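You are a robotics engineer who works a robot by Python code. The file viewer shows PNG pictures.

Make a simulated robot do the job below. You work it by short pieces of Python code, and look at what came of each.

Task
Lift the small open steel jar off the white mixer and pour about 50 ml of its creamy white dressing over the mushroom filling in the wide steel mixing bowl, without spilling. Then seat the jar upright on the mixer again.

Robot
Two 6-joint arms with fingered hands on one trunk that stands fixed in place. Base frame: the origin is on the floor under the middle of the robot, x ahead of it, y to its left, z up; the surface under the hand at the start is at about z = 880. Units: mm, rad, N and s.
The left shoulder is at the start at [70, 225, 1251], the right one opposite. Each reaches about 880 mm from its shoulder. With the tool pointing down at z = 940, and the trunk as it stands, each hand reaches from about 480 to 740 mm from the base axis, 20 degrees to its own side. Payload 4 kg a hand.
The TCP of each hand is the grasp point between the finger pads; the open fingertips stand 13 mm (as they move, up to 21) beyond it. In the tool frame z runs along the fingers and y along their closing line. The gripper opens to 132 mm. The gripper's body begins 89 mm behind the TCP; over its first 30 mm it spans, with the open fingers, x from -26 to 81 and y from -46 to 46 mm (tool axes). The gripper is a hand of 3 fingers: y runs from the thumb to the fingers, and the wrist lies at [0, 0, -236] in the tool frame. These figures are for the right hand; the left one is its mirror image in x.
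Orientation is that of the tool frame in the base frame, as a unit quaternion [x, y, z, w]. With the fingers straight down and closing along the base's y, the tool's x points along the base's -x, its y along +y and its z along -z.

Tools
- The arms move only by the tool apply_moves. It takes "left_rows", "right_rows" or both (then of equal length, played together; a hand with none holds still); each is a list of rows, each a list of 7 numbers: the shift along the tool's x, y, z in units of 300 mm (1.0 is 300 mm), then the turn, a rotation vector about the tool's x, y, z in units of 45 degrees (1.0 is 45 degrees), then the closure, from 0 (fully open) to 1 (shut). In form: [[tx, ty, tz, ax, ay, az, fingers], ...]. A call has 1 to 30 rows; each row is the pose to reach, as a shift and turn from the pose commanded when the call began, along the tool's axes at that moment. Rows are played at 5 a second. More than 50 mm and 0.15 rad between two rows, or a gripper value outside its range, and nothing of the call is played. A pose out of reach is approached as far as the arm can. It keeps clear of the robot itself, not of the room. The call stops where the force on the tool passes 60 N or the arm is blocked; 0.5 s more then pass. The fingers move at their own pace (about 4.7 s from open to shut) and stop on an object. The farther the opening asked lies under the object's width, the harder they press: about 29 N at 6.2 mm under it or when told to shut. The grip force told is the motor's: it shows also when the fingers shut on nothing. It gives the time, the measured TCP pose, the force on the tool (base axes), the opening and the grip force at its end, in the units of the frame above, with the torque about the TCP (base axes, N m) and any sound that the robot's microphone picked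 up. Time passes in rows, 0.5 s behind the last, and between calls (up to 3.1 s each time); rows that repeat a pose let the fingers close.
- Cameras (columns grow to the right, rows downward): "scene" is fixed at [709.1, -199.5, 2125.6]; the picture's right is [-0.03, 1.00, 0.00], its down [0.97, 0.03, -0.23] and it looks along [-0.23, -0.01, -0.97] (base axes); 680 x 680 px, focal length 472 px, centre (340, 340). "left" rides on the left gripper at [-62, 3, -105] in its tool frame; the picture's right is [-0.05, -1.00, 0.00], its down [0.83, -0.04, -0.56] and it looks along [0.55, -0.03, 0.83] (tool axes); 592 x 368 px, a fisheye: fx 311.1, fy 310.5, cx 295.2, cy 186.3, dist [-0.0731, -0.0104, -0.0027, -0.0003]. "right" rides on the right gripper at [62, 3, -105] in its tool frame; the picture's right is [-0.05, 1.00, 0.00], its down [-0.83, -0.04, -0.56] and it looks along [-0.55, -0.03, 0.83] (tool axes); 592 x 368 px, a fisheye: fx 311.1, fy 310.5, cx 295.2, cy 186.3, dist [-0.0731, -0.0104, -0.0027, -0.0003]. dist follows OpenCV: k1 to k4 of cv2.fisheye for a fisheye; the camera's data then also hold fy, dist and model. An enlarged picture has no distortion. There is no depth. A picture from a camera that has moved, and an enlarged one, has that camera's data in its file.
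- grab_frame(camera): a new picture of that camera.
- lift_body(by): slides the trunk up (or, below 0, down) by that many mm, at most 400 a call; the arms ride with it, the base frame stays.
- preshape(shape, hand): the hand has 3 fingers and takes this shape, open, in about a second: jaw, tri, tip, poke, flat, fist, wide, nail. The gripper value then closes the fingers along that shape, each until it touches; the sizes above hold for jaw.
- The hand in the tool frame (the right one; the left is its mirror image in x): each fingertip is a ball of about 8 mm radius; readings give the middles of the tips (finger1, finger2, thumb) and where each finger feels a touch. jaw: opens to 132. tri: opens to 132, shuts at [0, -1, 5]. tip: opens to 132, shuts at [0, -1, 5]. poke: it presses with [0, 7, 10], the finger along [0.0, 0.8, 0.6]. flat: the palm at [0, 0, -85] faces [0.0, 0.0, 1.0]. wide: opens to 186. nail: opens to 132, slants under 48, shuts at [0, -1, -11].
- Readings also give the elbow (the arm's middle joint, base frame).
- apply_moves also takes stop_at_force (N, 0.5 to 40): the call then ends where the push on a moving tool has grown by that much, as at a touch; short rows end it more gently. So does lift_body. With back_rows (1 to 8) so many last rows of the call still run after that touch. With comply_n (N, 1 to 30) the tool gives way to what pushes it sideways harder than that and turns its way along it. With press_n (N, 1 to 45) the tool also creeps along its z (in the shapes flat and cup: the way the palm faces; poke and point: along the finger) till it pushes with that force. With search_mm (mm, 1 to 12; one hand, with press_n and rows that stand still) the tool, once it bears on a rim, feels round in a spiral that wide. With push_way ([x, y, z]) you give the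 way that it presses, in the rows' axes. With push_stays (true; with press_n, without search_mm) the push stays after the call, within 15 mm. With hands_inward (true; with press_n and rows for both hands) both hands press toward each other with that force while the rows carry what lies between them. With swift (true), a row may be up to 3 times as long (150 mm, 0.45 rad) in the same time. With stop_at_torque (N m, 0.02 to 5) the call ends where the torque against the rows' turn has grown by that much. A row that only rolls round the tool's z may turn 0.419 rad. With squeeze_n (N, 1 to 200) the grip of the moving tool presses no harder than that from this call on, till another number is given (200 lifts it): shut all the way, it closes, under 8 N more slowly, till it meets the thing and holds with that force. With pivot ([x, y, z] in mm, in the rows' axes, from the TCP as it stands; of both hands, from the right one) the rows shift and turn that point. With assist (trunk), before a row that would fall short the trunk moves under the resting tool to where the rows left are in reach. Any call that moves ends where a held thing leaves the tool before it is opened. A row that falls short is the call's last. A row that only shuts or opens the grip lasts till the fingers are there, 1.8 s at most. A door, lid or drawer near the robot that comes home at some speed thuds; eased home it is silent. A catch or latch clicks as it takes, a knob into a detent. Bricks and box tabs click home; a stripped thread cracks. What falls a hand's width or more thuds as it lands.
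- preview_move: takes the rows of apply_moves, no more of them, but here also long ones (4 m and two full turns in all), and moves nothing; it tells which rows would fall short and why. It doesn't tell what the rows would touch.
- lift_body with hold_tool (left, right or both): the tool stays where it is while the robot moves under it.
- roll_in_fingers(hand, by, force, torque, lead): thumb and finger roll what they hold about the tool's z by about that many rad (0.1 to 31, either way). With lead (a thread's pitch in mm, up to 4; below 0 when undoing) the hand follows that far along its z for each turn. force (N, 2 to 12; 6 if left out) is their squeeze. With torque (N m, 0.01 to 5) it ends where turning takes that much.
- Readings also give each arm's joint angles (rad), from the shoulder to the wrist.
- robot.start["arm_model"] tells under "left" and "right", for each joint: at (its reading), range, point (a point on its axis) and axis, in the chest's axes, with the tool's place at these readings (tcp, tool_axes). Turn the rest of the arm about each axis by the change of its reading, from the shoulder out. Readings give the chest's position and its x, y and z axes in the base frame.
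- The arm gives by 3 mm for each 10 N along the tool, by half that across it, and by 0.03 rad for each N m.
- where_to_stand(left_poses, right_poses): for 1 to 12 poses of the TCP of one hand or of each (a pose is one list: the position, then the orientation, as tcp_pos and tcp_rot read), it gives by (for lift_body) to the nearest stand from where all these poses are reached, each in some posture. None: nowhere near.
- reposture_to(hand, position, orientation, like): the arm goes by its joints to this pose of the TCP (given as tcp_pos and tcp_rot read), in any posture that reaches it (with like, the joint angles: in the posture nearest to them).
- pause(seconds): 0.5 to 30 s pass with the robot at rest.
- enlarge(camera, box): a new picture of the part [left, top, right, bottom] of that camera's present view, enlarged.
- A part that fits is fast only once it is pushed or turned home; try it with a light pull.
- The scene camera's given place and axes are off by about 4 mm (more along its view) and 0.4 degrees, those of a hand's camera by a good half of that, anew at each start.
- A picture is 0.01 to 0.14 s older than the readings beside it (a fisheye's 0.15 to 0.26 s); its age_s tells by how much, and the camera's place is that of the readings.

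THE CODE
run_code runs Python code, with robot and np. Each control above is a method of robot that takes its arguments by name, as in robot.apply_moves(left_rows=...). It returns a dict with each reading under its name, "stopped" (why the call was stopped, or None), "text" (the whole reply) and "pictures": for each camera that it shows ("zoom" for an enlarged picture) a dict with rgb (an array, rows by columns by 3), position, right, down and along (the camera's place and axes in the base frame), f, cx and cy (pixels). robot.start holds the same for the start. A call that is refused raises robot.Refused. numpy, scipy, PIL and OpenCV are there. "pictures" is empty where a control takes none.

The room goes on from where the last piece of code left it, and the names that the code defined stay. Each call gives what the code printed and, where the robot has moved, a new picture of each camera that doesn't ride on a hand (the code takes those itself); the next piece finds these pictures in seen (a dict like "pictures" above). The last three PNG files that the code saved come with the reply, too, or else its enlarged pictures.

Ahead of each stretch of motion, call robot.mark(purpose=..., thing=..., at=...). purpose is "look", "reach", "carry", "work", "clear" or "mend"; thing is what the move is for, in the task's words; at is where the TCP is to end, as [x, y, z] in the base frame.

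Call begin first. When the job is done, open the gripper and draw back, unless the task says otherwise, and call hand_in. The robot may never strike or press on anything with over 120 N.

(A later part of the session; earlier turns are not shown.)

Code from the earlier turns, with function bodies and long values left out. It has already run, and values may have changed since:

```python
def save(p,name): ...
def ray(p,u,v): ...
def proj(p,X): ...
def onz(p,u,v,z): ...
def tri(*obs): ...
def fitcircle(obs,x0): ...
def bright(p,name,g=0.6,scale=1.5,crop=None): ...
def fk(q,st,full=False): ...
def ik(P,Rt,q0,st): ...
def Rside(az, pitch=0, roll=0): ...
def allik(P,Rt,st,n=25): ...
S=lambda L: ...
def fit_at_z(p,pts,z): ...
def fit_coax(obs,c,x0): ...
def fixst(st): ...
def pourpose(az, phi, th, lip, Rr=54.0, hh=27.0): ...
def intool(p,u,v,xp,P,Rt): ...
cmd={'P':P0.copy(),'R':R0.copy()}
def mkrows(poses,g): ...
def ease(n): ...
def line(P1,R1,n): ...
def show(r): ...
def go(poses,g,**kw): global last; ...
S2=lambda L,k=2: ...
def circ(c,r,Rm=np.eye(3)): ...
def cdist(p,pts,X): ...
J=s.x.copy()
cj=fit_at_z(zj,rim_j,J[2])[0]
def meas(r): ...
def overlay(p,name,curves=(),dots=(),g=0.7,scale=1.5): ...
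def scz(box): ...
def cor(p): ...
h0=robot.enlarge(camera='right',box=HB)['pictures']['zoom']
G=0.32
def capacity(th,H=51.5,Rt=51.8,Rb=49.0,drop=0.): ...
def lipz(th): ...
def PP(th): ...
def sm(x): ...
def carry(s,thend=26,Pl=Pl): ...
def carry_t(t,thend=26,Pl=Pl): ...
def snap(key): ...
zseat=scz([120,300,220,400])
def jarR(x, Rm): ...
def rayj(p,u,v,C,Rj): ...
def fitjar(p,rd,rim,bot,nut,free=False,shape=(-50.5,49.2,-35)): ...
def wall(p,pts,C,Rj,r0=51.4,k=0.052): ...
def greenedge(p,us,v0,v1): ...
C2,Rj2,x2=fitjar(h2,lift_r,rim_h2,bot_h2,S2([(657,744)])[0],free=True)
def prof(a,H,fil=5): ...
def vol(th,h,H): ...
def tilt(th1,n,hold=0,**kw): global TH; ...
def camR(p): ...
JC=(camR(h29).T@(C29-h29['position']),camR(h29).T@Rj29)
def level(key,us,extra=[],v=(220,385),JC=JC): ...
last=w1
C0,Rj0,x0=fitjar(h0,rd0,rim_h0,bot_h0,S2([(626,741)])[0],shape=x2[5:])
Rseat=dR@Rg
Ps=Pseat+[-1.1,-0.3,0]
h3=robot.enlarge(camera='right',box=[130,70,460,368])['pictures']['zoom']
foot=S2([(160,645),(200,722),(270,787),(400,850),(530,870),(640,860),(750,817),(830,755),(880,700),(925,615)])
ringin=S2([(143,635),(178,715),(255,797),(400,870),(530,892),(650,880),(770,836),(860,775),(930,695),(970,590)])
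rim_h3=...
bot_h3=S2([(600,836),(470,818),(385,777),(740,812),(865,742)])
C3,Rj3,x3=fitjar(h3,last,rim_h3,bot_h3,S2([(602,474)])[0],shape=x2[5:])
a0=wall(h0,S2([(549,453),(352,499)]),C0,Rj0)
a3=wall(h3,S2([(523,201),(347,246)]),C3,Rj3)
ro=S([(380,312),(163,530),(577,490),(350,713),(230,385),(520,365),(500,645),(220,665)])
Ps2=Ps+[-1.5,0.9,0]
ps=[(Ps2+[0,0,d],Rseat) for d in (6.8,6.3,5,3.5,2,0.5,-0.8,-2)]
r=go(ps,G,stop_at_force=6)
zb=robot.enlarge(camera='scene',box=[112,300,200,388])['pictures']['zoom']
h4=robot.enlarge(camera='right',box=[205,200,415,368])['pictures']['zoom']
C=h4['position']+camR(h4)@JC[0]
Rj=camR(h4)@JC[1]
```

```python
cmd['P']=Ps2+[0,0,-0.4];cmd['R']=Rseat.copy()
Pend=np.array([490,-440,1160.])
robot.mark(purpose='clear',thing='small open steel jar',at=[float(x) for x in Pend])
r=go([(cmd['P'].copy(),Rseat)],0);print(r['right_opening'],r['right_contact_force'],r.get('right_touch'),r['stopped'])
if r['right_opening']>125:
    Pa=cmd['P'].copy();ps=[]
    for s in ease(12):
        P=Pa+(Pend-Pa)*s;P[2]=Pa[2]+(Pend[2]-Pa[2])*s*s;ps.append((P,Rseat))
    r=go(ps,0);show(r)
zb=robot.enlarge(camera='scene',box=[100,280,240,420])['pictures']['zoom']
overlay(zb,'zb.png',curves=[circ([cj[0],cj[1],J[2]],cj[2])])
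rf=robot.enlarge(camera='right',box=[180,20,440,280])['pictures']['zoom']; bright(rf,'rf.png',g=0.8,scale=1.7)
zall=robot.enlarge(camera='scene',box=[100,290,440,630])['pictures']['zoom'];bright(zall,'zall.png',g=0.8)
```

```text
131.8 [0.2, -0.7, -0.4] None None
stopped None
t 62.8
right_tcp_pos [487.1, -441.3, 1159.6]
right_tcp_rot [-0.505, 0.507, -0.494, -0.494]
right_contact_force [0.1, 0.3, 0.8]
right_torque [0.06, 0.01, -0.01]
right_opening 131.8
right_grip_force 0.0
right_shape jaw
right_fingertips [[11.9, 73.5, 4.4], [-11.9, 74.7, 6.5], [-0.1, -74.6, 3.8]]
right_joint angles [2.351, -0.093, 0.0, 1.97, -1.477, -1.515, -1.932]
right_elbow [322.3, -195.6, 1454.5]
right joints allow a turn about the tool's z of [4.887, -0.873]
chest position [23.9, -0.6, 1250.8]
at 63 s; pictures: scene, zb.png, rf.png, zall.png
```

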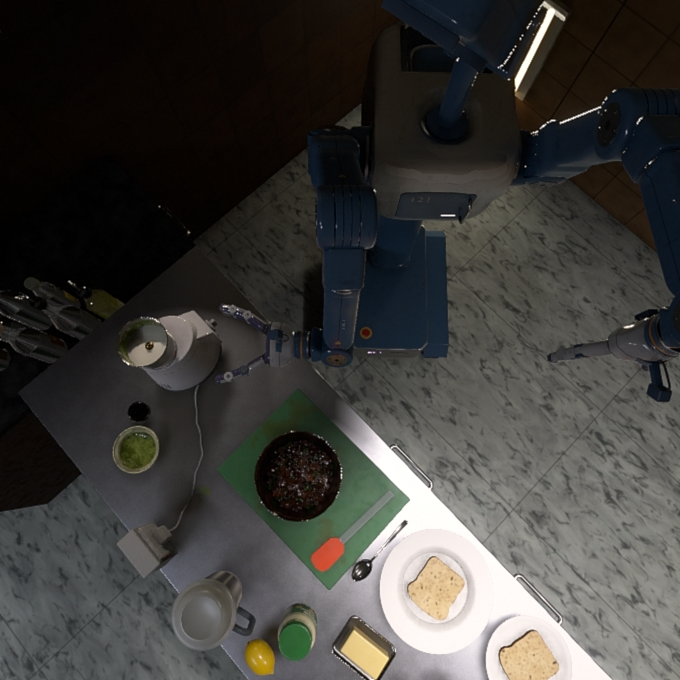

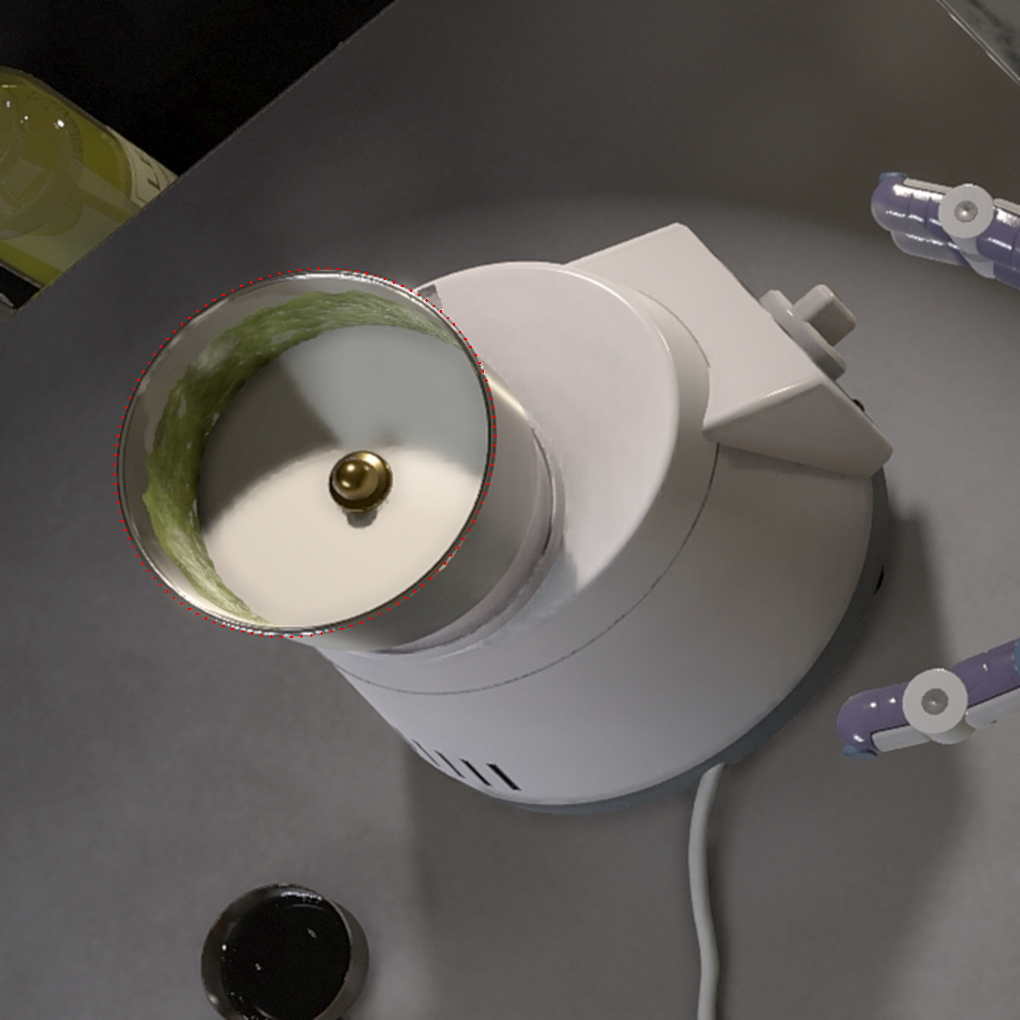

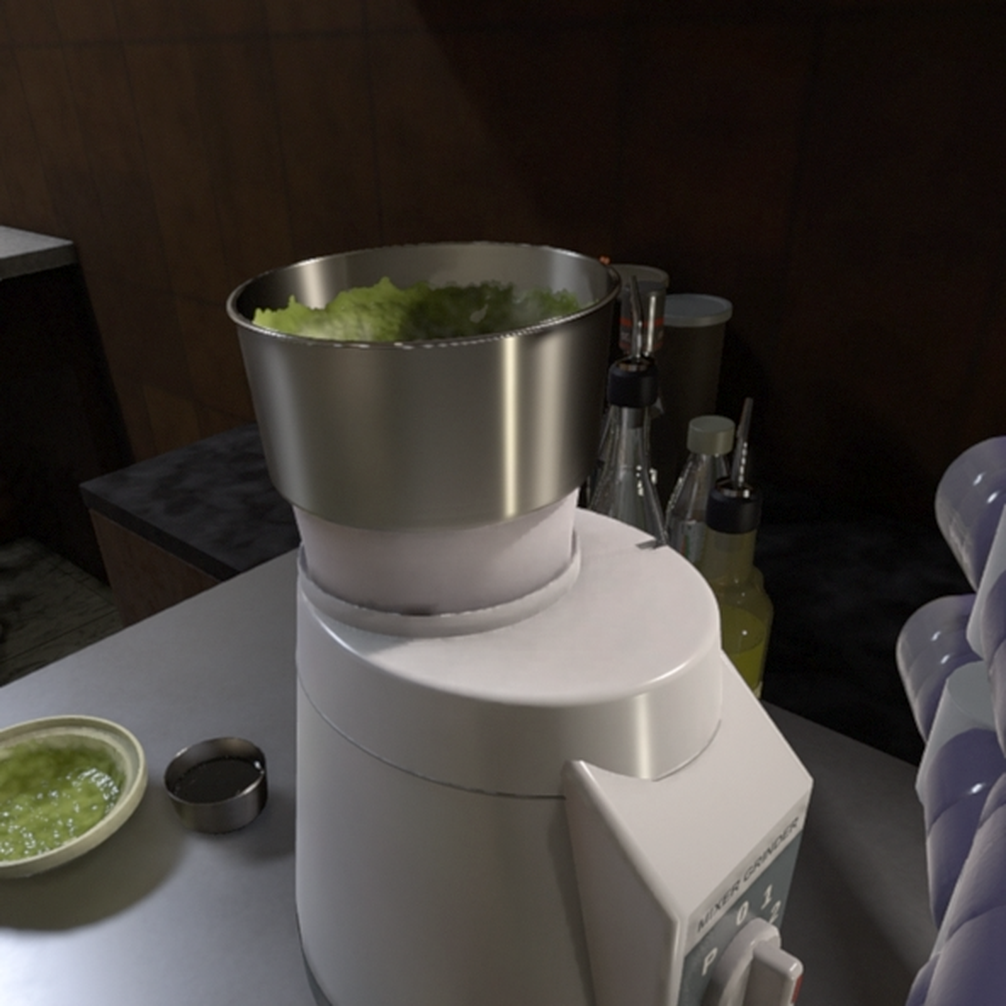

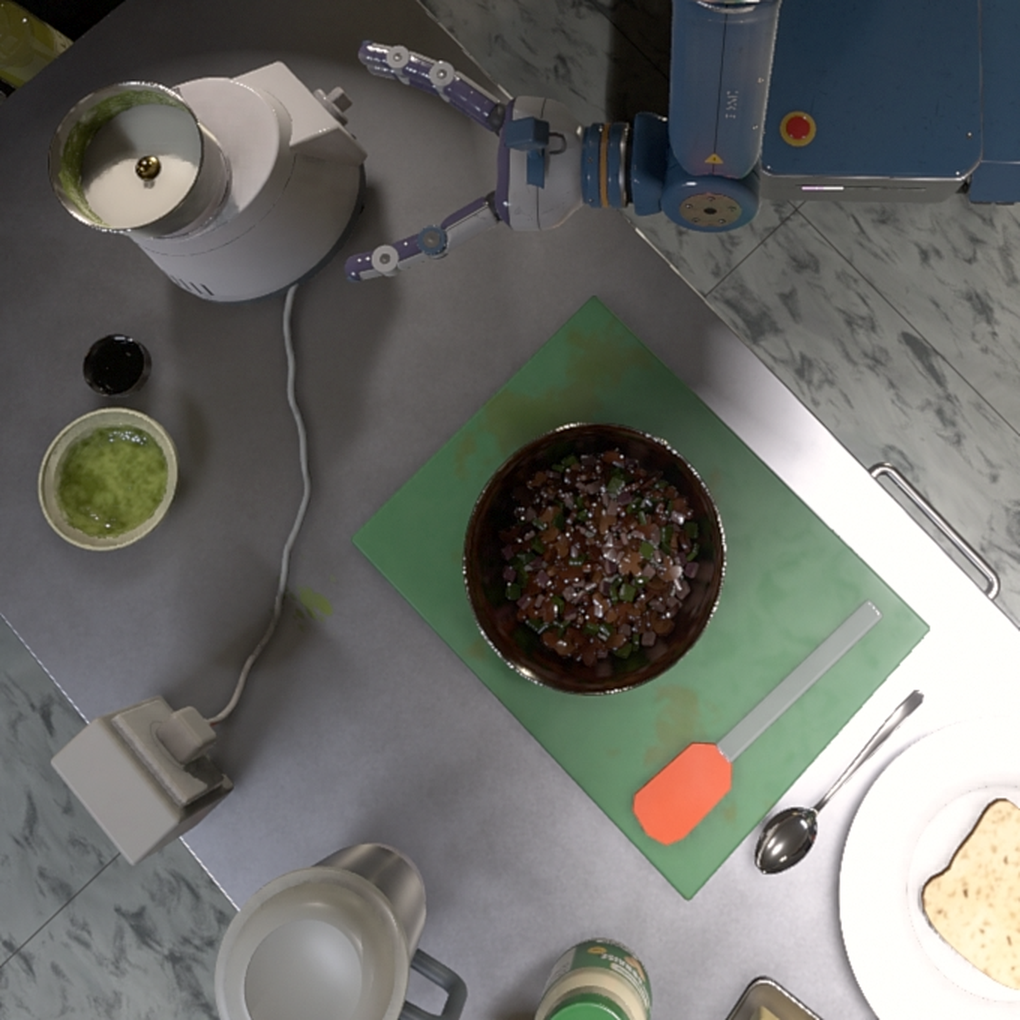

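Request:
hand_in()

```text
Handed in.
```

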